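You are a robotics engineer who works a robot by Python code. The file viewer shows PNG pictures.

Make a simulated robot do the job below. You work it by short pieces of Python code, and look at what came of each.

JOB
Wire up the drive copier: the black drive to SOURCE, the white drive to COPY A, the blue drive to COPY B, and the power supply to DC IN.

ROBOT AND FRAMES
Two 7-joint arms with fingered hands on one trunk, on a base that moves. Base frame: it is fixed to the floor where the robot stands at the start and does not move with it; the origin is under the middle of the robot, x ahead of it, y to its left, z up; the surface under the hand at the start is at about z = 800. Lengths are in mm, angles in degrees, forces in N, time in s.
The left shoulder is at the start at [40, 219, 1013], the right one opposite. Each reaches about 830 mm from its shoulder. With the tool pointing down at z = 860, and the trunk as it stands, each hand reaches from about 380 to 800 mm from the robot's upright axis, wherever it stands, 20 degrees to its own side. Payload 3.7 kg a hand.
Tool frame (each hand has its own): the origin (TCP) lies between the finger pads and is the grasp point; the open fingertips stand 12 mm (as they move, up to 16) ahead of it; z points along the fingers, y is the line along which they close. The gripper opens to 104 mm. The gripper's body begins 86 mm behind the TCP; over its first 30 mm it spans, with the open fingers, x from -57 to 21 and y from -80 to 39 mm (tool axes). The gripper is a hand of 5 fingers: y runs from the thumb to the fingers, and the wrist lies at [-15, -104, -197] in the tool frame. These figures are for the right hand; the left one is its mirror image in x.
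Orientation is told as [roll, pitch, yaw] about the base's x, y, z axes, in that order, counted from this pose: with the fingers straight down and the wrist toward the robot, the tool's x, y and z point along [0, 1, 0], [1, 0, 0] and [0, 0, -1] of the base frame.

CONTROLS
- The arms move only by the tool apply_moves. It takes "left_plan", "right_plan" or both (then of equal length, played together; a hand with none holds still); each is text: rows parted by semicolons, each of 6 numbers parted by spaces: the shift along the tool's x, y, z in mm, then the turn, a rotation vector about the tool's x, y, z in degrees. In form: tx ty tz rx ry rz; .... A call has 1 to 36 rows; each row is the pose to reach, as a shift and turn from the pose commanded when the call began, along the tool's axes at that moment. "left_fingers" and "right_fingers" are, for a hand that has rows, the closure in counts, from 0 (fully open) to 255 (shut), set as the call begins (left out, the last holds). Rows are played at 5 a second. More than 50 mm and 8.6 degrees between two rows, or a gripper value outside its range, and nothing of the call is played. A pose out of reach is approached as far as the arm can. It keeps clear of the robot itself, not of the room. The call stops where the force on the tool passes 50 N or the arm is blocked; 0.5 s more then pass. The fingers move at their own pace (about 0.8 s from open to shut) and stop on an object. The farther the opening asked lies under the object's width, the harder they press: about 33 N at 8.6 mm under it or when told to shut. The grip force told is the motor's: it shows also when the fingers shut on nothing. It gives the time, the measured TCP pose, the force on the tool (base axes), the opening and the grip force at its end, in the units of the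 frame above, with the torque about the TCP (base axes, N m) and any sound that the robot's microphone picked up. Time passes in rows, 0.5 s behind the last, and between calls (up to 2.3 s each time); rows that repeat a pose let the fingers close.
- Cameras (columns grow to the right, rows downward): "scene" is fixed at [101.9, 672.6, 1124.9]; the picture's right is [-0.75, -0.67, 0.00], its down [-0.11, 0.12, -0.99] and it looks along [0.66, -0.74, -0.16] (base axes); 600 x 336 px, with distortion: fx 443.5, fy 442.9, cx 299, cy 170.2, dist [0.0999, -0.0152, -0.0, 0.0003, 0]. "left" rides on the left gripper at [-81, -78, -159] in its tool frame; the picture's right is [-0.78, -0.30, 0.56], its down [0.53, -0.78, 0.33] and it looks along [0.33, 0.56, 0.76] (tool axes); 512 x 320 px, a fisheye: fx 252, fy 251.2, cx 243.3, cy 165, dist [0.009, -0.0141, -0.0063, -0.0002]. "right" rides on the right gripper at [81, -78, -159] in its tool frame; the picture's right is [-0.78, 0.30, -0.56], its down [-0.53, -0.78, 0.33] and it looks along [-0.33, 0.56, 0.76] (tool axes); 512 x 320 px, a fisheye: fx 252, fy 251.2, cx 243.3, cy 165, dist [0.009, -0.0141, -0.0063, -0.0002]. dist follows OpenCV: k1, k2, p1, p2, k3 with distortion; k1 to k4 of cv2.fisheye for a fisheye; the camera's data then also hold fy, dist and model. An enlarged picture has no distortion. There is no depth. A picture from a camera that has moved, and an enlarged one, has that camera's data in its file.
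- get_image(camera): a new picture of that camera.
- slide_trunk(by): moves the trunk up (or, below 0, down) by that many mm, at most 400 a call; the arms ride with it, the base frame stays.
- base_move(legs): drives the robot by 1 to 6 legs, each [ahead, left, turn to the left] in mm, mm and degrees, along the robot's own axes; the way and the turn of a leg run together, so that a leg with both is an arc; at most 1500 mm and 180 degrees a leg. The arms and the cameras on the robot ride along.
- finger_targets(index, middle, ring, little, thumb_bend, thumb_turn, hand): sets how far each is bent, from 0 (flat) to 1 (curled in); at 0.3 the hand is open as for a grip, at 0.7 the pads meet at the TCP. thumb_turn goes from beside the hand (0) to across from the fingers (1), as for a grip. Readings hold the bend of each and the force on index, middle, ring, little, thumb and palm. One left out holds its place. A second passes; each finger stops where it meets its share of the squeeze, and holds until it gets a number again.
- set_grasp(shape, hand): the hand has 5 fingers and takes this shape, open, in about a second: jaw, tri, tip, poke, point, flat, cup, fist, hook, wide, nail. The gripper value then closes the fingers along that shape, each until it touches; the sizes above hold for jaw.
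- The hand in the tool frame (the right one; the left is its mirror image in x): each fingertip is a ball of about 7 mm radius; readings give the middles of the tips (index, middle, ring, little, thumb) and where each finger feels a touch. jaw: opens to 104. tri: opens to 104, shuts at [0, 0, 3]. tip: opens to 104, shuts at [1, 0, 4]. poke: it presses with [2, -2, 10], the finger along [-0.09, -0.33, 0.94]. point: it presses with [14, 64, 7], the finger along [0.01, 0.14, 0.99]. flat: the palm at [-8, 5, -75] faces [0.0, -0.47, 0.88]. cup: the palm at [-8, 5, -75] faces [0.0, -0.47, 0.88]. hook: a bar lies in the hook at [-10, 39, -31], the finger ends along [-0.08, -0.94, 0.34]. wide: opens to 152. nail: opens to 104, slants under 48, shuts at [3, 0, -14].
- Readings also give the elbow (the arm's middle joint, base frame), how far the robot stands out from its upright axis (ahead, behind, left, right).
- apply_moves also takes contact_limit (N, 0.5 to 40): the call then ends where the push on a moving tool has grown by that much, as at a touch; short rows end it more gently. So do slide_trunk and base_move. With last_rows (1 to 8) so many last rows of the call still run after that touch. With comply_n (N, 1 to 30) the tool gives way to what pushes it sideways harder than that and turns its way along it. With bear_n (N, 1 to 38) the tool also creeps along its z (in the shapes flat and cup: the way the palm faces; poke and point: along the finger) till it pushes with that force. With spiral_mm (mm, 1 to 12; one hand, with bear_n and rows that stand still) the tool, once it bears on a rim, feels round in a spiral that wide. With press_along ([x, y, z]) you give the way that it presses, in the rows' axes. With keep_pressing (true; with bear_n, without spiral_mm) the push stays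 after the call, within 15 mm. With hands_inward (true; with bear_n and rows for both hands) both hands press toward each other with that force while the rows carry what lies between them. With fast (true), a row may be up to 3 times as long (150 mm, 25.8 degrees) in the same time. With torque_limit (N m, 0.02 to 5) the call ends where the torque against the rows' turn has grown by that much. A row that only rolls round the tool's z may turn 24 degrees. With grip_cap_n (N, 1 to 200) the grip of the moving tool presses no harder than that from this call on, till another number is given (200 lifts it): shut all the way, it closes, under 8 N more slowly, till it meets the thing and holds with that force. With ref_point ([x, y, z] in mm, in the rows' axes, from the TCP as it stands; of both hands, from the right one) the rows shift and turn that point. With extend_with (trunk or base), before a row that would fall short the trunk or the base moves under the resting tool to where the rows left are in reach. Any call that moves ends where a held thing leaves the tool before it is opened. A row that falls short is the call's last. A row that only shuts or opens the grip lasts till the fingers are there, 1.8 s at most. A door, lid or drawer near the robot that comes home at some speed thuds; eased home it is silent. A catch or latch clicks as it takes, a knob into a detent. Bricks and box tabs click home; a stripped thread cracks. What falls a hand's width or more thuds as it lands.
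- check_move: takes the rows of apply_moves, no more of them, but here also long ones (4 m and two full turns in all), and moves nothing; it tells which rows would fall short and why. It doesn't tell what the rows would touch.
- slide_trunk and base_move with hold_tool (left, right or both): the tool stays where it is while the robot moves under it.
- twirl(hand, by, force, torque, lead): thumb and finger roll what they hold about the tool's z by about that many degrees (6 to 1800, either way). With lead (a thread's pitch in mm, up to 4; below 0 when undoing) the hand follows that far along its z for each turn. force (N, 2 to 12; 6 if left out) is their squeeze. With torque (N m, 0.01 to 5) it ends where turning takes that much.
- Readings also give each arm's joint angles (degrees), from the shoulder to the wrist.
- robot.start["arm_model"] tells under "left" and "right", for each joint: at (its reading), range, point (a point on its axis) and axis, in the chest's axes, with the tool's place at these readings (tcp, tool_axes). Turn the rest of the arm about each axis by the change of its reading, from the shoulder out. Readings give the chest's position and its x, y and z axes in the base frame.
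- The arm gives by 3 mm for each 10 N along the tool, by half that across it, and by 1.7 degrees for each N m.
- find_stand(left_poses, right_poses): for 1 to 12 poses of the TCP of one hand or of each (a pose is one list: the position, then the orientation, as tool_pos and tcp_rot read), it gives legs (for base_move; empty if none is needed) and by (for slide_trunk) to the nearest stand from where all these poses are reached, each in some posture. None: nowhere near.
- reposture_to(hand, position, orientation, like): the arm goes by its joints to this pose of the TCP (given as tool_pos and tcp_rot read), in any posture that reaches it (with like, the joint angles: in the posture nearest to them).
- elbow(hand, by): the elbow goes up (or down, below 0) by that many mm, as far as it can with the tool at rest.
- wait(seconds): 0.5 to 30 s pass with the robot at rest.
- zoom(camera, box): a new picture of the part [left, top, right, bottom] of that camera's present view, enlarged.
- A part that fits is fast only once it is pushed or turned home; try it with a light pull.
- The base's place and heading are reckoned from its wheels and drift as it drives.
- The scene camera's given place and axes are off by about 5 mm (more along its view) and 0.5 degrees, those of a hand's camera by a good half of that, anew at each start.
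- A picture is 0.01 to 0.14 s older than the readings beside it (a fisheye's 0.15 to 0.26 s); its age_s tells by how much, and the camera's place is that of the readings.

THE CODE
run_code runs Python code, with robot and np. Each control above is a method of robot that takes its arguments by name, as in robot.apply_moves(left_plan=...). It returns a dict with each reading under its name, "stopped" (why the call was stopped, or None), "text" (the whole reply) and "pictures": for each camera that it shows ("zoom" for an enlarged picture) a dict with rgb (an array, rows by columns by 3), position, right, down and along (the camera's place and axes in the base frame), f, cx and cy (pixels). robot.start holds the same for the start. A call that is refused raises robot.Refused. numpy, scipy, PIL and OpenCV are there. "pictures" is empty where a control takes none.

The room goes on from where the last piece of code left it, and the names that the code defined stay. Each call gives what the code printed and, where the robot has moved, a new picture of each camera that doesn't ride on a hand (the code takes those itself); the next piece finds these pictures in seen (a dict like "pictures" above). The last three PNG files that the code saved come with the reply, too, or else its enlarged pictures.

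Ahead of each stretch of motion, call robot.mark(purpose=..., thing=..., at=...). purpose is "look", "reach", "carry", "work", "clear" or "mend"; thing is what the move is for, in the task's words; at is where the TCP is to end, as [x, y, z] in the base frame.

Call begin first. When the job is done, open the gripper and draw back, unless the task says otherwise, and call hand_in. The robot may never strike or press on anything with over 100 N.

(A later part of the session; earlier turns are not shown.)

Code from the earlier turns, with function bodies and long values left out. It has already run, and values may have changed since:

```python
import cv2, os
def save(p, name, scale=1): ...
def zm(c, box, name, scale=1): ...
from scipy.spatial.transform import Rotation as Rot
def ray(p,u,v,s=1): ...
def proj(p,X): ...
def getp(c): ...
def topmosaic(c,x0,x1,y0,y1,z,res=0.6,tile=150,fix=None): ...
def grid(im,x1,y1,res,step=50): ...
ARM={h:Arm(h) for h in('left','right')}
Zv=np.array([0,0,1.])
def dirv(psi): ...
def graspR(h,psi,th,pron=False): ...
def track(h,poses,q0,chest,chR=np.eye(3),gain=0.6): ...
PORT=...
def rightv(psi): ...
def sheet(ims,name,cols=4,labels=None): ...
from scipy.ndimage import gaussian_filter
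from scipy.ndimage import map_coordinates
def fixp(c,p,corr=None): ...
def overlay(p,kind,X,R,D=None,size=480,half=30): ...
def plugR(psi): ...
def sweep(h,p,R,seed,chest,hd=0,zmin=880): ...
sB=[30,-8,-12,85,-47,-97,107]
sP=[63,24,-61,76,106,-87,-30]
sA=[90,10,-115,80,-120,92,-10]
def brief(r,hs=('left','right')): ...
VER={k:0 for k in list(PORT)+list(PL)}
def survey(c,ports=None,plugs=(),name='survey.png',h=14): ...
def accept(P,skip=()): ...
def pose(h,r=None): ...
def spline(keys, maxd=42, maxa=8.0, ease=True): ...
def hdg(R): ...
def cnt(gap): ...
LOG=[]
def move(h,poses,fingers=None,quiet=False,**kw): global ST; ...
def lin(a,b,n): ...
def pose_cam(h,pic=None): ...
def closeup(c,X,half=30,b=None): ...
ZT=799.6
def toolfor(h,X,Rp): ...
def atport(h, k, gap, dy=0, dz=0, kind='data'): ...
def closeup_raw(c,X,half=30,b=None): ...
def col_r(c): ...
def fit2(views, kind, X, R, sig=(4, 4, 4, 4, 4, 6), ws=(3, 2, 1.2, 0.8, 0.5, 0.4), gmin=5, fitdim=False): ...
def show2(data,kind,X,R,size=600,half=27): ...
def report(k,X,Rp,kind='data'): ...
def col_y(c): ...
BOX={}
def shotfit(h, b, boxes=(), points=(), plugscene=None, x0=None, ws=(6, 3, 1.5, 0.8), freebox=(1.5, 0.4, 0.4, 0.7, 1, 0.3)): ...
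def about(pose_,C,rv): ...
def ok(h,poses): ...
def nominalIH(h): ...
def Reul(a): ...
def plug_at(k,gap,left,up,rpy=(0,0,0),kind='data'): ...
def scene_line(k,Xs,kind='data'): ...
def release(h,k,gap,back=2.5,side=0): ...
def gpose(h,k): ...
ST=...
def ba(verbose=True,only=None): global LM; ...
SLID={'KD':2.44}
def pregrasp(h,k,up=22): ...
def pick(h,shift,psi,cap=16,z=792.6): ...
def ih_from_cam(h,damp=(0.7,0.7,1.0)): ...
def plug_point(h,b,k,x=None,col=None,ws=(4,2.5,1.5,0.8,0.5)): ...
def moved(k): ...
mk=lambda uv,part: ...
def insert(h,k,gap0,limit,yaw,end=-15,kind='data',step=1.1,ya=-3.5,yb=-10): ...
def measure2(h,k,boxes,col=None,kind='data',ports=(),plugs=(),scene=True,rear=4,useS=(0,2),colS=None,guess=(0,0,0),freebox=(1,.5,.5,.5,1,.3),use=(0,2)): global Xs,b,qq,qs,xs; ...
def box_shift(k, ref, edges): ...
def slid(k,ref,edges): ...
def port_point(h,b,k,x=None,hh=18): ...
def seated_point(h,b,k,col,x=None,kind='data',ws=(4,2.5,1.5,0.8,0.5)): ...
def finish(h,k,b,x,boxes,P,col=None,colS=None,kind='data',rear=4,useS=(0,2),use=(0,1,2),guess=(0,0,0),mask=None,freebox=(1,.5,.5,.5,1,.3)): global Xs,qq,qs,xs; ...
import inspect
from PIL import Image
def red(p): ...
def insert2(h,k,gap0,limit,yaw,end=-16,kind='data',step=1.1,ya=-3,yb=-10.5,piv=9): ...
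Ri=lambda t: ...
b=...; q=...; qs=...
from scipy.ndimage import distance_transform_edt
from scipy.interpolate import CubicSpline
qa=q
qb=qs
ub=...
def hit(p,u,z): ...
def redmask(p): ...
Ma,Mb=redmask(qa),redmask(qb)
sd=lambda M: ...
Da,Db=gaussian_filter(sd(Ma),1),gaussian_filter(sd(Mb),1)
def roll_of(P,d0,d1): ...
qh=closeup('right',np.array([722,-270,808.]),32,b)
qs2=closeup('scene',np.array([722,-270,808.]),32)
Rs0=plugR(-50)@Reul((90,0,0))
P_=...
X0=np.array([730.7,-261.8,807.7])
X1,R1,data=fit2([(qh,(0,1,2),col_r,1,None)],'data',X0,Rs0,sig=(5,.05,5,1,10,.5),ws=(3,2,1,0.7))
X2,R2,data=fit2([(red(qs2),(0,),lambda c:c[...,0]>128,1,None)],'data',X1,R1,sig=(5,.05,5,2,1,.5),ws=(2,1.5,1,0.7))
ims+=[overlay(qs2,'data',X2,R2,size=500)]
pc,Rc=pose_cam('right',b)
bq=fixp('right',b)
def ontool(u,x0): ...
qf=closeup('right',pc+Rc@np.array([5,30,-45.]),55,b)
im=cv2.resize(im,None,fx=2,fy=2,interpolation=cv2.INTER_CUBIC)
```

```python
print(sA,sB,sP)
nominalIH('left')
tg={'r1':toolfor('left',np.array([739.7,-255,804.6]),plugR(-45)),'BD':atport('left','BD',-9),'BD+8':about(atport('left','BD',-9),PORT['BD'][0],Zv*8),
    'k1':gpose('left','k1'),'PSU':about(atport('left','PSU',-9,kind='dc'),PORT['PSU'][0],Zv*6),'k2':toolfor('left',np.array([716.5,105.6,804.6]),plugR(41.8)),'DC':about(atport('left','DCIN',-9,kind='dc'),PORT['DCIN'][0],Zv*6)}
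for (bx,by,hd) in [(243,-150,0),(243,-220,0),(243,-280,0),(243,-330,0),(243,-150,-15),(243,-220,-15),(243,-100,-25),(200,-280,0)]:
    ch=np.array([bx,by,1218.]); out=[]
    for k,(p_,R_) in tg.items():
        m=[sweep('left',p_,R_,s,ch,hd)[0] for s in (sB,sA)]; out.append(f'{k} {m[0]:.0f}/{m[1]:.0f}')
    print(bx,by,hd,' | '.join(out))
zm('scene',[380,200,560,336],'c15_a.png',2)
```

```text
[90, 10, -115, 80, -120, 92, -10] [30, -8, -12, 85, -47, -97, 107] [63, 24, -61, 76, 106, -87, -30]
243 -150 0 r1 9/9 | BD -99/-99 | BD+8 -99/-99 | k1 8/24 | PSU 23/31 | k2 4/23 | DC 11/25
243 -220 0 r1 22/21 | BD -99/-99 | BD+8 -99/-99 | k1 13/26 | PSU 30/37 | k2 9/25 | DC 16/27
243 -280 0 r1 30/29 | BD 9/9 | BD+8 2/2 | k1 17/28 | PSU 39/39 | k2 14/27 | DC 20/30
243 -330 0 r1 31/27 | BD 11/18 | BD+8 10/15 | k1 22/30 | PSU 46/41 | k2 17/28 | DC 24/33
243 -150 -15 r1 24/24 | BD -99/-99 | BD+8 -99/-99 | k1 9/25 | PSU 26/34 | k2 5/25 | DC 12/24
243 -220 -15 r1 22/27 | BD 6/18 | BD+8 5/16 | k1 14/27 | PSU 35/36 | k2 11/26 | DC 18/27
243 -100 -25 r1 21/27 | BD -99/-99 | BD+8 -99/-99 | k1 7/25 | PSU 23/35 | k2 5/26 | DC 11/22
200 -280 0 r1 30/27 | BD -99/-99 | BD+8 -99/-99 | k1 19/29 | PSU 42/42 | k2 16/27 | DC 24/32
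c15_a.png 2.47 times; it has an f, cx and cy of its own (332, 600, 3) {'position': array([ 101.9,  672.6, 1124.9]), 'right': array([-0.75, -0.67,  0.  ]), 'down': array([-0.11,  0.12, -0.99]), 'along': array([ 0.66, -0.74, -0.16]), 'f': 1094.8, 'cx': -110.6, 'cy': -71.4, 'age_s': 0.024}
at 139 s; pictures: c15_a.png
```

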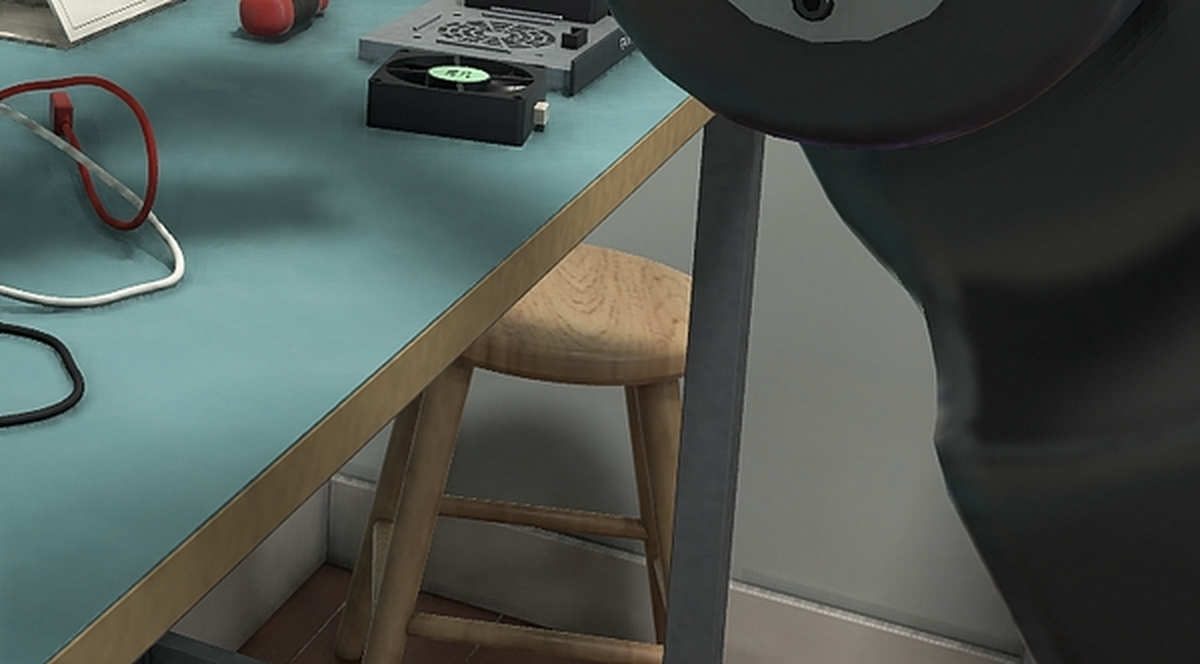

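```python
pz=fixp('scene',robot.zoom(camera='scene',box=[380,200,560,336])['pictures']['zoom'])
print('stool foot',hit(pz,(175,328),0),'table corner/leg top',hit(pz,(367,65),775),'bar at z 150/250',hit(pz,(100,325),150),hit(pz,(100,325),250),hit(pz,(100,325),600))
print('table edge',hit(pz,(25,330),ZT),hit(pz,(345,48),ZT))
im=topmosaic('right',-300,700,-1100,400,0,res=1.5,tile=500,fix=lambda p:fixp('right',p)); im=grid(((im/255.)**0.7*255).astype(np.uint8),700,400,1.5,100); Image.fromarray(im).save('c16_a.png')
im=topmosaic('left',-300,700,-1100,400,0,res=1.5,tile=500,fix=lambda p:fixp('left',p)); im=grid(((im/255.)**0.7*255).astype(np.uint8),700,400,1.5,100); Image.fromarray(im).save('c16_b.png')
print(ST['stands out'])
```

```text
stool foot [ 1011.26 -1216.45     0.  ] table corner/leg top [ 493.51 -593.94  775.  ] bar at z 150/250 [ 990.17 -886.23  150.  ] [ 898.7  -726.34  250.  ] [ 578.53 -166.69  600.  ]
table edge [424.64 186.09 799.6 ] [ 507.27 -558.07  799.6 ]
[449.0, 299.0, 581.0, 485.0]
at 139 s; pictures: c16_a.png, c16_b.png
```

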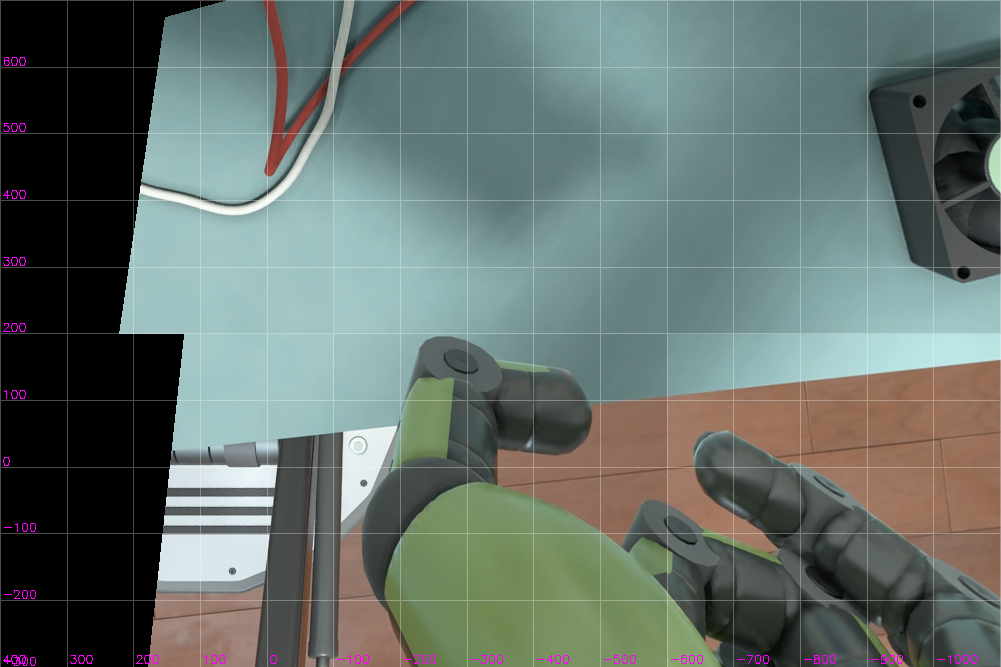

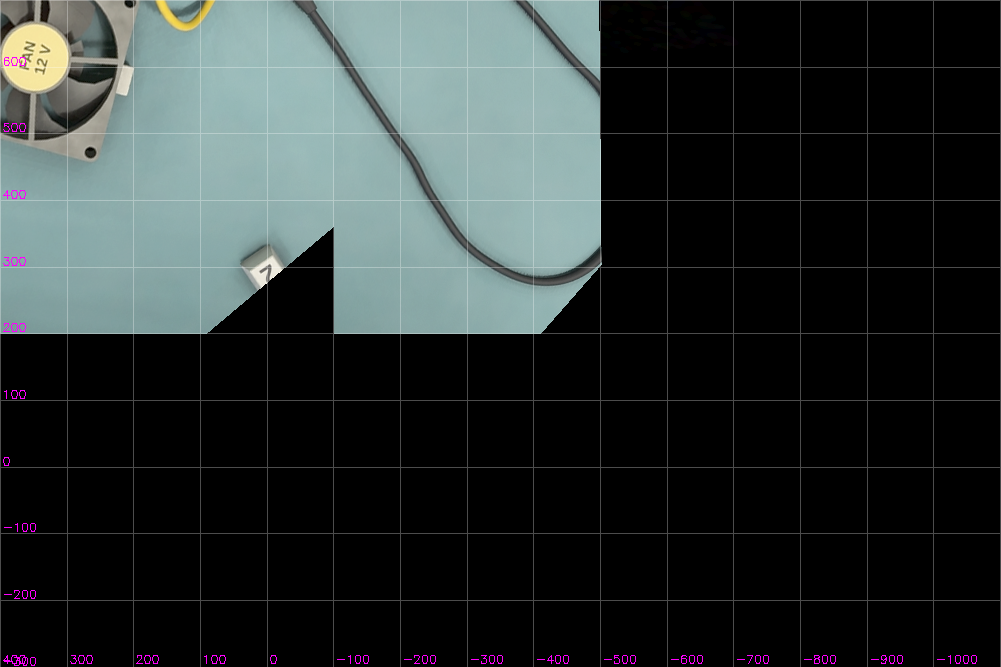

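```python
for (bx,by,hd) in [(270,-300,0),(270,-330,0),(280,-330,0),(280,-360,0),(270,-300,-6)]:
    ch=np.array([bx,by,1218.]); out=[]
    for k,(p_,R_) in tg.items():
        s=sweep('left',p_,R_,sB,ch,hd); out.append(f'{k} {s[0]:.0f}')
        if (bx,by,hd)==(270,-330,0): print('   ',k,np.round(s[1]),s[2])
    print(bx,by,hd,' | '.join(out))
print(ARM['left'].rng.T)
```

```text
270 -300 0 r1 27 | BD 7 | BD+8 6 | k1 18 | PSU 40 | k2 13 | DC 20
    r1 [  71.   17. -112.   95.   36.  -88.  141.] [ 597.99  -33.23 1111.75]
    BD [  68.    1.  -93.   61.   52. -109.  161.] [ 602.62 -124.36 1098.55]
    BD+8 [  68.   -2.  -91.   54.   54. -111.  164.] [ 600.89 -140.97 1097.49]
    k1 [ 25.  -2.  36.  84. -54. -93.  86.] [ 458.87 -109.81  938.37]
    PSU [ 55.  70. -79.  66.  48. -70. 118.] [ 412.81  182.28 1149.65]
    k2 [ 33.  -8.  34.  74. -62. -97.  99.] [ 493.89 -140.86  962.05]
    DC [ 29.  -0.  23.  83. -46. -92.  74.] [ 477.72 -102.82  949.42]
270 -330 0 r1 27 | BD 6 | BD+8 4 | k1 21 | PSU 45 | k2 15 | DC 23
280 -330 0 r1 26 | BD 4 | BD+8 3 | k1 21 | PSU 45 | k2 15 | DC 22
280 -360 0 r1 27 | BD 3 | BD+8 2 | k1 23 | PSU 49 | k2 18 | DC 24
270 -300 -6 r1 23 | BD 3 | BD+8 1 | k1 19 | PSU 42 | k2 15 | DC 20
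[[ -66.  -23. -147.    2. -164. -115. -172.]
 [ 170.  147.  147.  144.  164.  115.  172.]]
at 139 s; pictures: none, as the robot has not moved
```

```python
sub={k:tg[k] for k in('r1','BD','BD+8','k2','DC')}
for (bx,by,hd,cz) in [(230,-330,0,1218),(243,-310,0,1218),(243,-330,0,1218),(243,-360,0,1218),(230,-370,0,1218),(255,-330,6,1218),(260,-360,6,1218),(243,-330,0,1170),(243,-330,0,1235)]:
    ch=np.array([bx,by,cz]); out=[]
    for k,(p_,R_) in sub.items():
        s=sweep('left',p_,R_,sB,ch,hd); out.append(f'{k} {s[0]:.0f}'+(str(np.round(s[1]).astype(int)) if k=='BD+8' else ''))
    print(bx,by,hd,cz,' | '.join(out))
```

```text
230 -330 0 1218 r1 33 | BD 13 | BD+8 13[  71  -10  -98   35   59 -102  155] | k2 18 | DC 25
243 -310 0 1218 r1 31 | BD 12 | BD+8 11[  70  -11  -97   36   59 -104  157] | k2 15 | DC 22
243 -330 0 1218 r1 31 | BD 11 | BD+8 10[  70   -7  -95   42   57 -105  159] | k2 17 | DC 24
243 -360 0 1218 r1 32 | BD 10 | BD+8 8[  70    0  -93   50   55 -107  159] | k2 20 | DC 27
230 -370 0 1218 r1 34 | BD 12 | BD+8 11[  71   -1  -95   46   56 -104  156] | k2 22 | DC 30
255 -330 6 1218 r1 31 | BD 12 | BD+8 8[  68  -15  -91   35   49 -105  153] | k2 15 | DC 25
260 -360 6 1218 r1 32 | BD 11 | BD+8 10[  70   -8  -97   46   56 -105  158] | k2 18 | DC 28
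243 -330 0 1170 r1 26 | BD 4 | BD+8 2[  73   -3  -90   50   56 -113  159] | k2 14 | DC 21
243 -330 0 1235 r1 32 | BD 13 | BD+8 13[  69   -8  -97   39   58 -102  158] | k2 19 | DC 26
at 139 s; pictures: none, as the robot has not moved
```

```python
pl=pose('left')[0]
robot.mark(purpose='reach',thing='red cable plug for the blue drive',at=[float(pl[0]),float(pl[1]-380),float(pl[2])])
r=robot.base_move(legs=[[-2,-380,0]]); ST=r; LOG.append(r); brief(r,('left','right'))
STAND=3
b=getp('left'); save(b,'c17_a.png',2)
print(VER,SLID)
P1=survey('left',name='c17_b.png'); P2=survey('right',name='c17_c.png')
```

```text
t 141.2 stopped: None | chest [243.2, -338.0, 1222.1] robot [241.9, -333.9, 0.3]
  left [644.3, -24.9, 1020.3] [-8.2, -0.2, 48.9] F [-0.4, -0.7, 0.4] Tq [0.05, 0.0, 0.03] gap 24.9 grip 0.2 
    q [105.3, 71.4, -108.8, 136.5, 53.3, -92.3, 117.2] elbow [395.7, 177.9, 1245.9] tips [-1.6, 20.0, -12.4] [-2.0, -20.2, -13.9] ff [0.0, 0.1, 0.0, 0.0, 0.1, 0.1]
  right [553.4, -596.9, 961.0] [7.9, 0.2, -109.6] F [0.2, -0.2, 0.2] Tq [0.1, 0.03, 0.0] gap 24.0 grip 0.0 
    q [107.6, 39.8, -124.8, 132.7, -90.0, 101.2, 21.8] elbow [528.8, -746.7, 1287.4] tips [2.1, 18.9, -13.8] [1.2, -20.5, -14.9] ff [0.0, 0.1, 0.1, 0.0, 0.0, 0.1]
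{'KD': 1, 'SRC': 0, 'CPA': 0, 'CPB': 0, 'DCIN': 0, 'WD': 1, 'BD': 0, 'PSU': 0, 'y1': 1, 'y2': 2, 'w1': 1, 'w2': 1, 'r1': 0, 'r2': 0, 'k1': 0, 'k2': 1} {'KD': 2.44, 'WD': np.float64(8.54903931198588)}
left KD score 0.34 [ 5.74 -0.81] cos 0.32
left SRC score 0.41 [ 4.07 -5.46] cos 0.39
left CPA score 0.34 [5.69 1.29] cos 0.41
left CPB score 0.43 [ 6.   -3.36] cos 0.42
left DCIN score 0.24 [ 6.   -0.61] cos 0.37
left WD score 0.64 [ 4.37 -7.69] cos 0.32
left BD score 0.57 [6.   0.09] cos 0.36
left PSU score 0.01 [4.31 7.87] cos 0.24
at 141 s; pictures: scene, c17_a.png, c17_b.png
```

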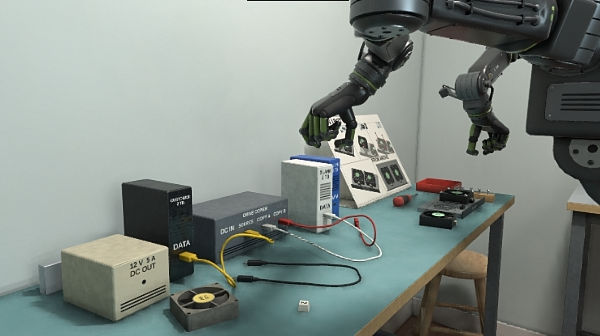

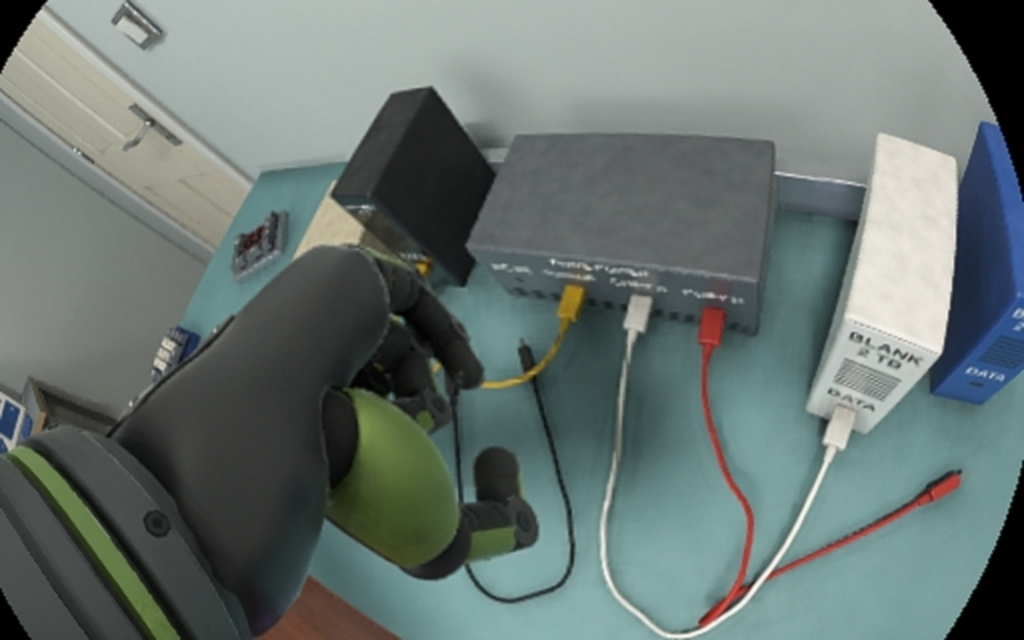

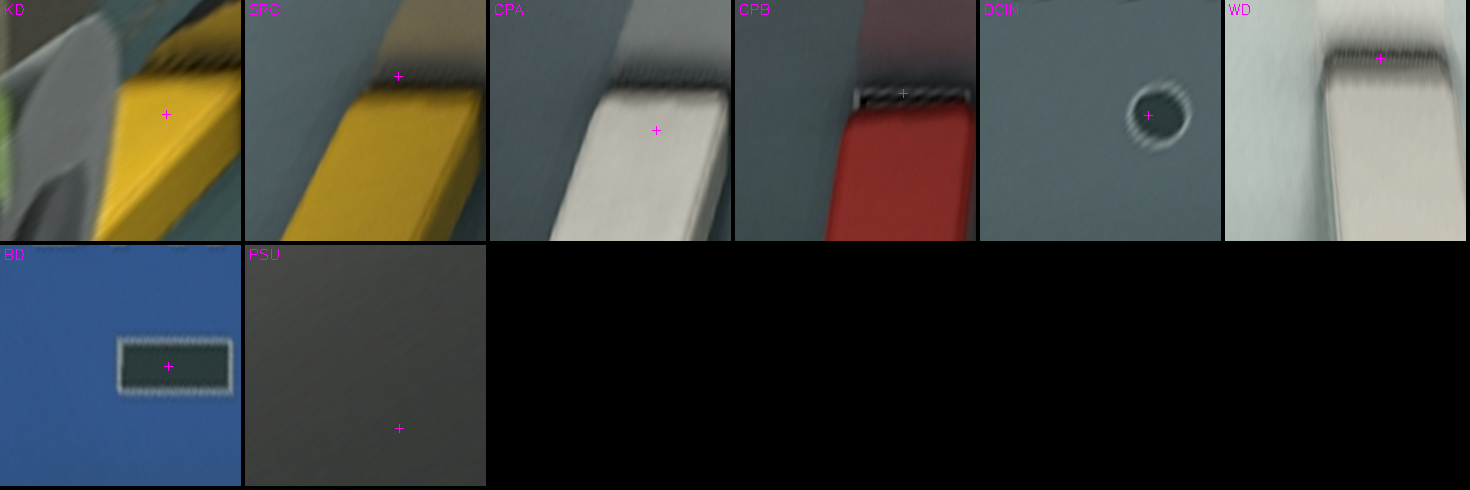

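```python
VER['r1']=1; VER['r2']=1
old={k:PORT[k][0].copy() for k in PORT}
P1=survey('left',ports=['DCIN','BD'],name='c18_a.png',h=19); accept(P1)
ba(only=['DCIN','BD','CPB','PSU'])
for k in PORT: print(k,PORT[k][0],round(PORT[k][1],2),PORT[k][0]-old[k])
b=getp('left')
Pp=port_point('left',b,'DCIN')+port_point('left',b,'BD'); ims=[]
for k,col in(('SRC',col_y),('CPA',None),('WD',None)):
    a,im=seated_point('left',b,k,col); Pp+=a; ims+=im
x,_,_=shotfit('left',b,(),Pp,ws=(1,))
for k,col in(('SRC',col_y),('CPA',None),('CPB',col_r),('WD',None)):
    X,Rp=plug_at(k,-9,0,0); qq=fixp('left',closeup_raw('left',X,32,b),x); qs=closeup('scene',X,30)
    Xa,Ra,data=fit2([(qq,(0,2),col,1,None)],'data',X,Rp,sig=(3,3,.05,.5,.5,2),ws=(2,1.2,.7,.5)); report(k,Xa,Ra)
    Xa,Ra,data=fit2([(qs,(0,2),col,1,None)],'data',X,Rp,sig=(3,.05,1,1,1,.5),ws=(2,1.2,.7,.5)); report(k,Xa,Ra)
qs=closeup('scene',PORT['CPB'][0]+[-15,22,0],40); save(qs,'c18_b.png',2)
```

```text
left DCIN score 0.85 [ 7.32 -0.66] cos 0.37
left BD score 0.86 [6.83 0.09] cos 0.36
scene [ 3.47  0.55  3.66  0.07  0.24 -0.35] +- [3.51 1.11 2.99 0.06 0.2  0.08]
left [-1.72 -0.97  1.93  0.01 -0.08  0.16] +- [0.8  0.83 0.97 0.12 0.12 0.14]
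right [-0.35  1.15  1.03  0.16  0.11 -0.18] +- [1.39 1.2  1.14 0.16 0.14 0.16]
stands [-2.19 -2.81  0.01  0.   -0.01 -0.05 -0.04 -2.47 -0.    0.   -0.   -0.19  0.75 -2.22 -0.    0.   -0.   -0.18] port z, plug z [844.83 804.62] [0.46 0.39]
 shot right008 [-0.2  -0.02  0.6  -0.02 -0.01  0.03]
 shot left009 [ 0.01 -0.24 -0.27 -0.02  0.02 -0.09]
 shot left013 [-0.44 -0.03  0.28  0.06 -0.1   0.07]
BD.0 [ 797.31 -263.96  844.83] +- [1.86 2.06 0.47] res [0.01 0.04 0.07 0.04 0.01]
CPB.0 [792.63 -48.47 844.85] +- [1.71 2.02 0.47] res [0.03 0.04 0.01 0.01 0.03 0.02]
DCIN.0 [774.51 119.78 844.82] +- [1.79 2.06 0.47] res [0.01 0.03 0.03 0.07 0.04 0.   0.01 0.  ]
PSU.0 [708.55 335.82 844.82] +- [2.14 2.19 0.47] res [0.01 0.01 0.01 0.01]
KD [762.7  232.28 844.86] 6.2 [ 1.46 -4.84  0.02]
SRC [780.41  65.   844.83] 6.15 [ 1.05 -4.98  0.02]
CPA [786.53   8.28 844.82] 6.15 [ 0.91 -5.03  0.02]
CPB [792.63 -48.47 844.85] 6.15 [ 0.77 -5.08  0.02]
DCIN [774.51 119.78 844.82] 6.15 [ 1.18 -4.94  0.02]
WD [ 749.55 -163.76  844.8 ] -3.0 [ 0.45 -5.03  0.02]
BD [ 797.31 -263.96  844.83] 6.1 [ 0.23 -5.21  0.02]
PSU [708.55 335.82 844.82] 8.5 [ 1.69 -4.65  0.02]
port DCIN 0.86 [1.1 0.6]
port BD 0.84 [ 1.  -0.9]
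fit [766.62  61.59 844.84] [-0.16 -0.71  6.37] [(121, 0.07)] +- [0.05 0.03 0.05 0.46 0.41 0.23] 
fit [772.78   5.01 844.84] [-0.83 -0.55  6.01] [(122, 0.15)] +- [0.05 0.03 0.05 0.43 0.44 0.19] 
fit [ 737.06 -163.78  844.79] [-0.8  -0.12 -3.77] [(113, 0.03)] +- [0.04 0.02 0.05 0.29 0.49 0.13] 
shot [-0.88  0.27  0.26  0.1  -0.06  0.06] +- [0.96 1.89 0.51 0.24 0.14 0.17] box [] [] points [0.9, 0.8, 1.3, 1.4, 3.0] scene []
fit [766.67  63.12 844.84] [-0.15 -0.64  6.36] [(121, 0.08)] +- [0.05 0.03 0.05 0.46 0.44 0.25] 
tip to SRC: gap -8.8  left -0.3  up 0.3 | roll pitch yaw [-0.15 -0.64  0.22]
fit [766.55  63.51 844.82] [ 2.22 -0.55  6.26] [(83, 0.05)] +- [0.1  0.05 0.03 0.27 0.18 0.38] 
tip to SRC: gap -8.7  left 0.0  up 0.2 | roll pitch yaw [ 2.22 -0.55  0.11]
fit [772.72   6.4  844.84] [-0.78 -0.61  5.84] [(122, 0.17)] +- [0.05 0.03 0.05 0.43 0.45 0.21] 
tip to CPA: gap -8.7  left -0.5  up 0.3 | roll pitch yaw [-0.78 -0.61 -0.31]
fit [772.55   6.77 844.96] [2.85 0.23 6.01] [(100, 0.04)] +- [0.07 0.05 0.03 0.23 0.17 0.4 ] 
tip to CPA: gap -8.6  left -0.1  up 0.0 | roll pitch yaw [ 2.85  0.23 -0.13]
fit [778.03 -51.   844.84] [ 1.8  -0.25  8.89] [(123, 0.12)] +- [0.05 0.03 0.05 0.35 0.48 0.15] 
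tip to CPB: gap -7.8  left 0.1  up 0.1 | roll pitch yaw [ 1.8  -0.25  2.75]
fit [777.66 -50.08 844.7 ] [ 2.62 -1.16  6.27] [(102, 0.04)] +- [0.07 0.05 0.03 0.23 0.18 0.41] 
tip to CPB: gap -7.6  left 0.0  up 0.3 | roll pitch yaw [ 2.62 -1.16  0.12]
fit [ 736.64 -162.49  844.8 ] [-0.65 -0.06 -3.89] [(112, 0.03)] +- [0.04 0.02 0.05 0.29 0.49 0.14] 
tip to WD: gap -9.7  left 0.2  up 0.0 | roll pitch yaw [-0.65 -0.06 -0.89]
fit [ 736.8  -163.09  844.38] [ 0.66 -0.14 -3.09] [(71, 0.04)] +- [0.09 0.05 0.03 0.31 0.18 0.41] 
tip to WD: gap -9.9  left -0.0  up -0.4 | roll pitch yaw [ 0.66 -0.14 -0.09]
at 141 s; pictures: c18_a.png, c18_b.png
```

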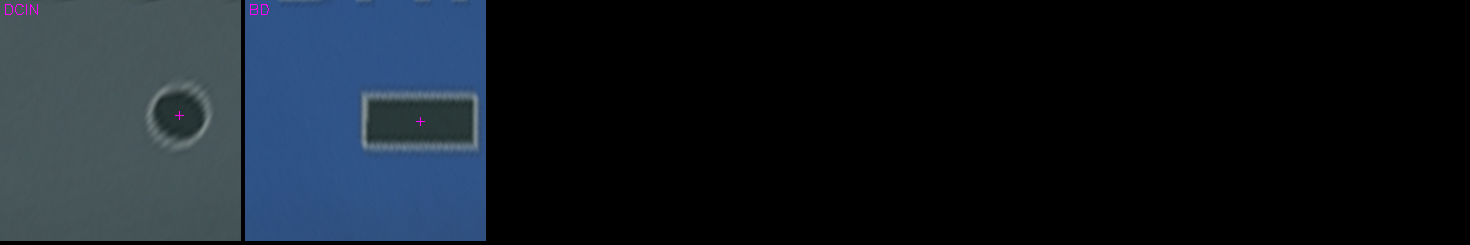

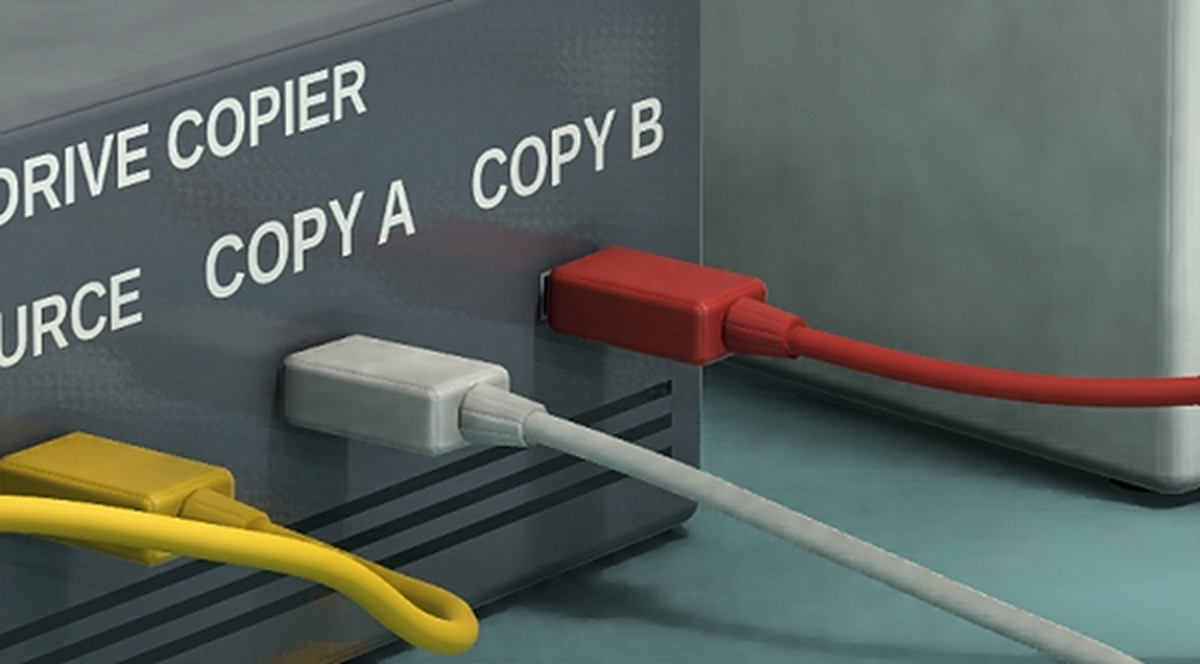

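```python
def handpts(h,gap):
    g=gap/2
    def seg(a,b,n=4): return [np.array(a)*(1-t)+np.array(b)*t for t in np.linspace(0,1,n)]
    S={}
    S['index']=seg((2,g+7.5,-14,7),(5,g+17,-24,9))+seg((5,g+17,-24,9),(5,37+g*0.2,-48,10))+seg((5,37+g*0.2,-48,10),(9,28,-88,13))
    S['curled']=[]
    for x,dz in((-10,0),(-27,-3),(-46,-9)): S['curled']+=seg((x,4,-38+dz,8),(x,30,-50+dz,10))+seg((x,30,-50+dz,10),(x,28,-90+dz,12))
    S['thumb']=seg((2,-g-8,-15,7),(2,-g*0.7-33,-20,10))+seg((2,-g*0.7-33,-20,10),(0,-52,-60,13))+seg((0,-52,-60,13),(-3,-55,-105,24))
    S['palm']=[np.array(v) for v in[(6,24,-100,15),(-42,24,-100,15),(3,-15,-115,20),(-38,-15,-115,20),(-35,-55,-115,24)]]+seg((-15,-50,-130,38),(-15,-104,-197,45))+seg((-15,-104,-197,45),(-25,-170,-320,48))
    S['camera']=seg((81,-78,-159,24),(30,-100,-190,18))
    return {k:np.array(v,float)*[1 if h=='right' else -1,1,1,1] for k,v in S.items()}
BOX.setdefault('PSU',None)
def room(h,poses,gap,boxes=('KD','SRC','WD','BD'),show=True):
    out={}
    for i,(p,R) in enumerate(poses):
        for n,S in handpts(h,gap).items():
            W=p+S[:,:3]@R.T
            out['table',n]=min(out.get(('table',n),(999,0)),(round(float((W[:,2]-S[:,3]).min()-ZT)),i))
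            for k in boxes:
                O,ps=PORT[k]; B=BOX[k]; L=(W-O)@plugR(ps); lo=np.array([0,-B[1],-46]); hi=np.array([B[0],B[2],B[3]])
                d=np.linalg.norm(np.maximum(0,np.maximum(lo-L,L-hi)),axis=1)-S[:,3]
                out[k,n]=min(out.get((k,n),(999,0)),(round(float(d.min())),i))
    if show: print({f'{a}-{b}':v for (a,b),v in out.items() if v[0]<30})
    return out
del BOX['PSU']
print(BOX)
qs2=closeup('scene',np.array([730,-269,808.]),32)
X2,R2,data=fit2([(red(qs2),(0,),lambda c:c[...,0]>128,1,None)],'data',np.array([729.9,-269.2,807.7]),plugR(-49.8)@Reul((90,0,0)),sig=(5,.05,5,2,1,.5),ws=(2,1.5,1,0.7))
qh=fixp('left',closeup_raw('left',X2,32,b),x); X1,R1,data=fit2([(qh,(0,1,2),col_r,1,None)],'data',X2,R2,sig=(5,.05,5,1,10,.5),ws=(3,2,1,0.7)); print(hdg(R1))
Xr=X2.copy(); Xr[2]=ZT+8.1; pr=-49.8; lf=-rightv(pr)
Rn=Rot.from_rotvec(np.radians(14)*dirv(-42)).as_matrix()@graspR('left',-42,8); th=np.array([-2,-21.7,-14.5])
def nudge(s,z): return (np.r_[(Xr+lf*(s-12)-dirv(pr)*1.0)[:2],ZT+z]-Rn@th,Rn)
room('left',[nudge(-6,38),nudge(-6,15),nudge(9,15.5)],27)
for ps_ in(-50,-45,-40): room('left',[toolfor('left',np.r_[(Xr+lf*13.1)[:2],ZT+5],plugR(ps_))],27)
```

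```text
{'KD': array([132.15,  27.84,  27.22, 121.51,  43.5 ,   3.32]), 'SRC': array([130.  ,  88.77, 146.3 ,  48.95,  43.5 ,   3.33]), 'WD': array([130.12,  28.36,  27.41, 122.15,  41.36,   4.11]), 'BD': array([130.12,  28.36,  27.41, 122.15,  41.36,   4.11])}
fit [ 729.85 -269.15  807.7 ] [ 89.17  -1.18 -49.75] [(54, 0.06)] +- [0.35 0.05 0.07 0.57 0.3  0.35] 
fit [ 728.28 -266.52  807.63] [ 89.11  -1.37 -50.23] [(187, 0.17)] +- [0.05 0.05 0.04 0.42 0.11 0.44] 
-50.226865094774936
{'table-index': (18, 1), 'WD-index': (28, 2), 'BD-index': (25, 2), 'WD-curled': (20, 2), 'table-thumb': (5, 1)}
{'table-index': (0, 0), 'WD-index': (27, 0), 'BD-index': (17, 0), 'table-curled': (21, 0), 'WD-curled': (10, 0), 'table-thumb': (1, 0), 'WD-palm': (13, 0), 'BD-palm': (28, 0)}
{'table-index': (0, 0), 'WD-index': (25, 0), 'BD-index': (21, 0), 'table-curled': (21, 0), 'WD-curled': (13, 0), 'table-thumb': (1, 0), 'WD-palm': (18, 0)}
{'table-index': (0, 0), 'WD-index': (23, 0), 'BD-index': (24, 0), 'table-curled': (21, 0), 'WD-curled': (17, 0), 'table-thumb': (1, 0), 'WD-palm': (24, 0)}
at 141 s; pictures: 764_zoom.png, 765_zoom.png
```

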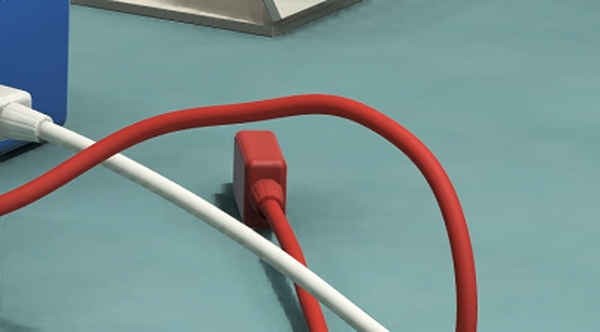

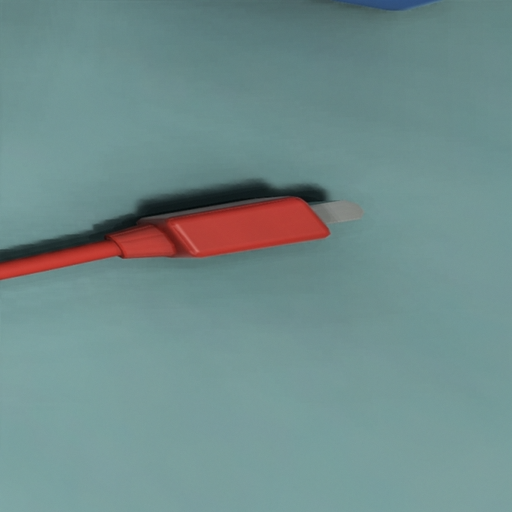

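```python
src_=inspect.getsource(room).replace('lo=np.array([0,-B[1],-46]); hi=np.array([B[0],B[2],B[3]])','lo=np.array([0,-B[2],-46]); hi=np.array([B[0],B[1],B[3]])'); exec(src_)
h='left'; p,R=pose(h); hov=nudge(-6,36)
keys=[(p,R),(np.array([655,-160,985.]),graspR(h,-41,8)),(np.array([695,-255,900.]),lin((p,R),hov,[0.6])[0][1]),(hov[0]+[-4,-2,25],hov[1]),hov]
path=spline(keys,maxd=45); room(h,path,27); print(len(path),hov[0])
T=track(h,path,ST['left_joint angles'],np.array(ST['chest position']))
for t in T[::2]+T[-1:]: print(np.round(t[0]),round(t[1],1),round(t[3]),t[4])
if ok(h,path+[nudge(-6,15),nudge(9,15.5)]):
    robot.mark(purpose='mend',thing='red cable plug that rolled onto its side: lay it flat',at=[float(v) for v in nudge(9,15.5)[0]])
    r=move(h,path,cnt(27))
    b=getp(h); save(b,'c19_a.png',2); pc,Rc=pose_cam(h,b)
    qh=closeup(h,Xr,32,b); X1,R1,data=fit2([(qh,(0,1,2),col_r,1,None)],'data',Xr-Zv*(pose(h)[0][2]-pc[2])/2,R2,sig=(5,.05,5,1,10,.5),ws=(3,2,1,0.7))
    tb=pc+Rc@np.array(ST['left_fingertips'][4]); print('thumb ball to plug by camera (fwd,left,up)',(tb-X1)@plugR(pr),' by map',(pose(h)[0]+pose(h)[1]@th-Xr)@plugR(pr),hdg(R1))
    sheet(show2(data,'data',X1,R1),'c19_b.png',2)
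    save(closeup('scene',Xr+[0,0,30],70),'c19_c.png',2)
```

```text
{'table-thumb': (26, 9)}
10 [ 731.94 -261.75  826.65]
[ 90.  68. -94. 137.  51. -99. 118.] 0.0 7 [ 419.38  168.51 1222.  ]
[  95.   49. -103.  134.   55. -102.  136.] 0.0 10 [ 505.84  106.94 1237.7 ]
[  90.   31. -106.  125.   53. -105.  146.] 0.0 10 [ 564.29   27.62 1218.28]
[  75.   18. -103.  109.   37. -111.  142.] 0.0 4 [ 578.5   -37.82 1141.5 ]
[  42.   12.  -74.   93.   -7. -110.  110.] 0.0 5 [497.56 -69.85 994.17]
[ 20.  -1. -45.  91. -38. -97.  86.] 0.0 18 [ 401.41 -137.23  928.69]
every row is in reach
t 144.4 stopped: None | chest [242.9, -334.3, 1219.9] robot [241.9, -333.5, 0.3]
  left [733.5, -259.7, 825.7] [-7.9, -13.8, 48.2] F [-0.1, 0.3, -0.1] Tq [-0.01, 0.02, 0.05] gap 26.4 grip 0.0 
    q [76.0, 8.2, -117.6, 91.4, 36.6, -98.8, 147.3] elbow [584.7, -83.4, 1133.8] tips [-2.1, 19.8, -13.3] [-2.0, -21.4, -15.3] ff [0.0, 0.0, 0.1, 0.0, 0.0, 0.0]
  > left joints allow a turn about the tool's z of: [360.0, -50.0]
  err [ 1.56  2.05 -0.95] [-0.08  0.21  0.22]
fit [ 733.98 -265.81  807.74] [ 92.61  -1.22 -49.65] [(41, 0.08)] +- [5.   0.05 0.07 0.49 0.69 0.5 ] 
thumb ball to plug by camera (fwd,left,up) [ -2.83 -22.49  28.13]  by map [ -1.46 -15.44  27.04] -49.648656551571634
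at 144 s; pictures: scene, c19_a.png, c19_b.png, c19_c.png
```

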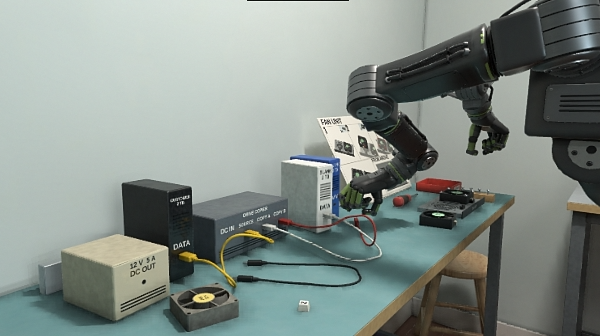

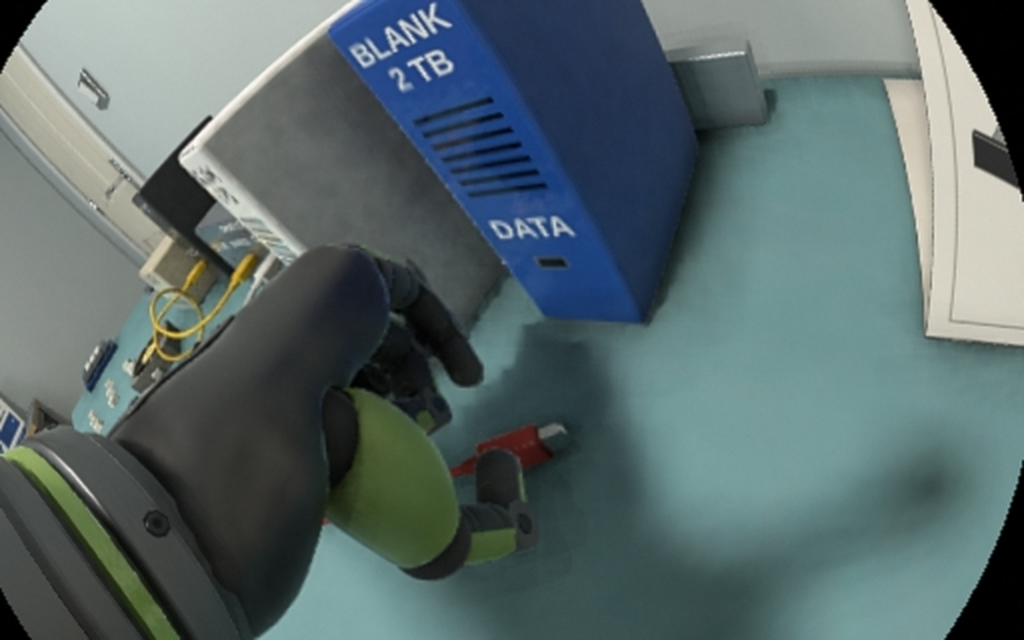

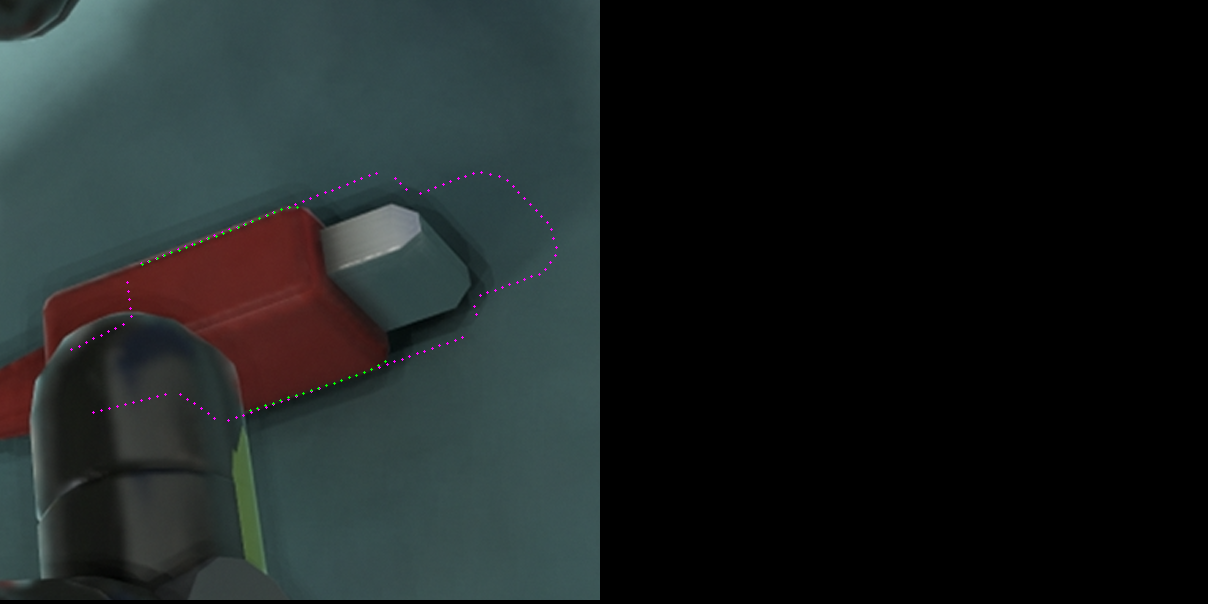

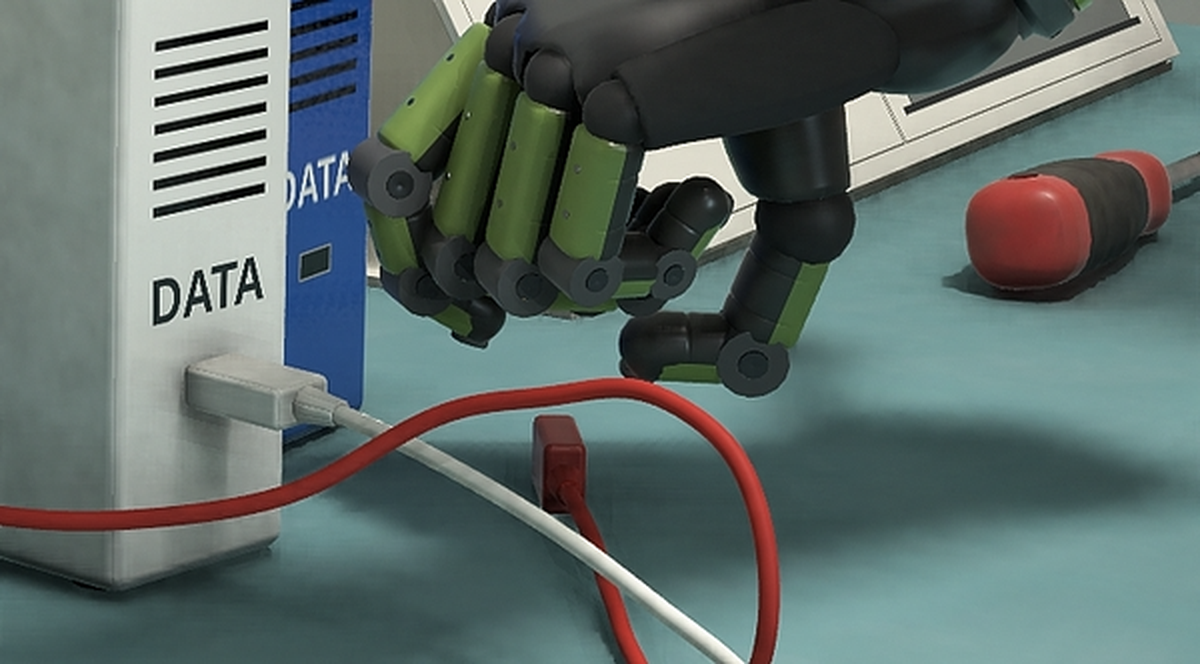

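```python
X1,R1,data=fit2([(qh,(0,1,2),col_r,1,None)],'data',X1-dirv(pr)*7,R1,sig=(5,.05,5,1,10,.5),ws=(3,2,1,0.7))
print('thumb ball to plug by camera (fwd,left,up)',(tb-X1)@plugR(pr),hdg(R1),'reading',pose(h)[0],'camera',pc)
ims=show2(data,'data',X1,R1)
P1=survey('left',ports=['BD'],name='c20_b.png',h=19); accept(P1)
b2=getp(h); print('second picture camera pose',pose_cam(h,b2)[0])
ba(only=['DCIN','BD'])
qs2=closeup('scene',Xr,32)
X2,R2,data=fit2([(red(qs2),(0,),lambda c:c[...,0]>128,1,None)],'data',Xr,R2,sig=(5,.05,5,2,1,.5),ws=(2,1.5,1,0.7))
print('by map',(pose(h)[0]+pose(h)[1]@th-X2)@plugR(pr))
sheet(ims,'c20_a.png',2)
```

```text
fit [ 728.38 -259.3   807.7 ] [ 92.85  -0.96 -49.97] [(103, 0.09)] +- [0.08 0.05 0.05 0.42 0.33 0.45] 
thumb ball to plug by camera (fwd,left,up) [  5.76 -22.41  28.16] -49.969216132002565 reading [ 733.5 -259.7  825.7] camera [ 731.3  -259.96  825.93]
left BD score 0.86 [-6.18 -0.6 ] cos 0.55
second picture camera pose [ 731.3  -259.96  825.93]
scene [ 2.89  1.23  2.78  0.07  0.22 -0.35] +- [3.46 1.07 2.96 0.06 0.19 0.08]
left [-1.24 -0.62  2.39  0.02 -0.11  0.18] +- [0.77 0.81 0.94 0.12 0.12 0.13]
right [-1.01  1.42  1.25  0.15  0.12 -0.17] +- [1.37 1.19 1.13 0.15 0.14 0.15]
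stands [-2.51 -0.75  0.02  0.   -0.01 -0.01 -0.75 -0.54  0.01  0.   -0.01 -0.15 -0.1  -0.68  0.01  0.   -0.   -0.13] port z, plug z [844.83 804.68] [0.46 0.39]
 shot left009 [-0.01 -0.36 -0.33  0.    0.03 -0.09]
 shot left013 [-1.32 -0.05  0.84  0.05 -0.33  0.04]
 shot left014 [ 1.67  0.41 -0.15 -0.03  0.13  0.02]
BD.0 [ 796.26 -260.92  844.85] +- [1.43 1.68 0.47] res [0.01 0.04 0.07 0.04 0.01 0.01]
DCIN.0 [773.37 122.14 844.83] +- [1.6  1.87 0.47] res [0.01 0.03 0.03 0.07 0.04 0.   0.01 0.01]
fit [ 728.97 -266.02  807.62] [ 88.72  -1.59 -49.34] [(54, 0.08)] +- [0.28 0.05 0.08 0.57 0.39 0.31] 
by map [  1.5  -16.78  27.12]
at 144 s; pictures: c20_b.png, c20_a.png
```

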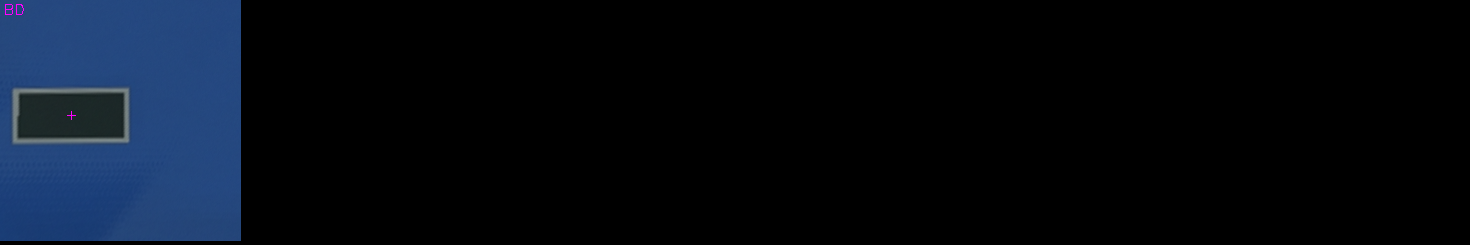

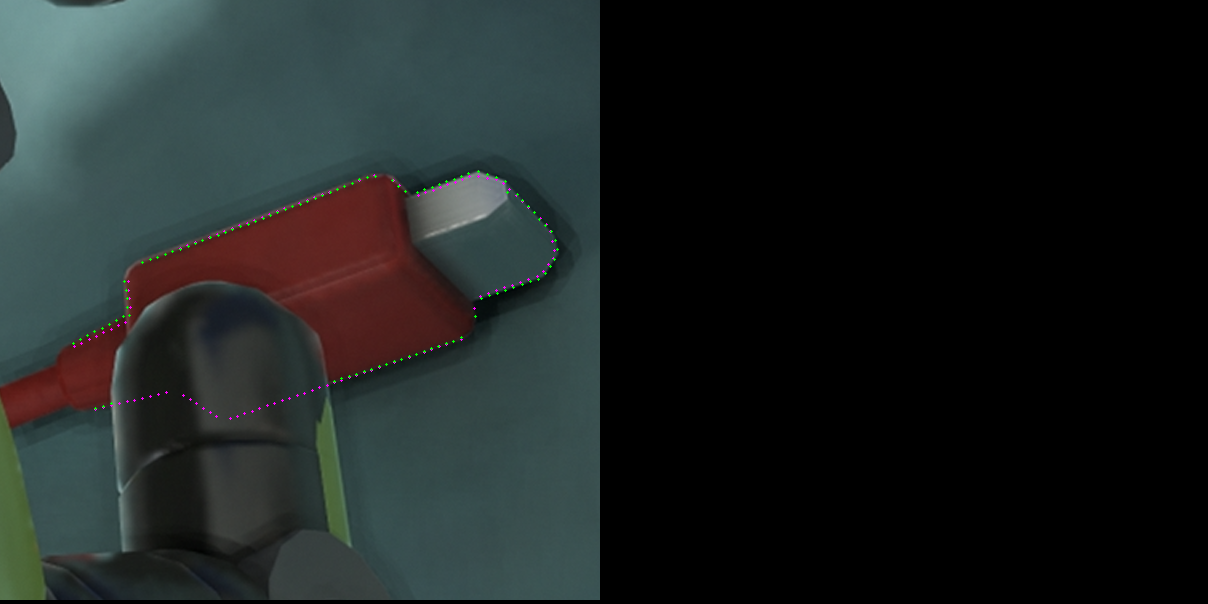

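```python
p,R=pose(h); df=dirv(pr)
seq=[(-1,1,-5),(-2,2.5,-11),(-3,4,-16),(-3,6.5,-19.3),(-3,10,-19.8),(-3,13.5,-19.8),(-3,16.5,-19.5),(-3,19,-18.8),(-3,19.5,-17.5)]
path=[(p+df*a+lf*l+Zv*z,R) for a,l,z in seq]
r=move(h,path,contact_limit=3)
b=getp(h); save(b,'c21_a.png',2); save(closeup('scene',Xr+[0,0,20],60),'c21_c.png',2)
```

```text
t 146.6 stopped: None | chest [244.0, -334.5, 1221.0] robot [241.9, -333.5, 0.3]
  left [746.6, -246.3, 809.3] [-7.9, -13.8, 48.2] F [0.7, 0.0, -0.3] Tq [0.02, -0.03, 0.01] gap 26.5 grip 0.0 
    q [72.3, 10.5, -115.5, 88.0, 31.8, -96.5, 144.0] elbow [578.6, -74.1, 1118.9] tips [-2.1, 19.8, -13.3] [-2.0, -21.4, -15.3] ff [0.0, 0.0, 0.1, 0.0, 0.0, 0.0]
  > left joints allow a turn about the tool's z of: [360.0, -60.0]
  err [ 0.14 -1.48  1.1 ] [0. 0. 0.]
at 147 s; pictures: scene, c21_a.png, c21_c.png
```

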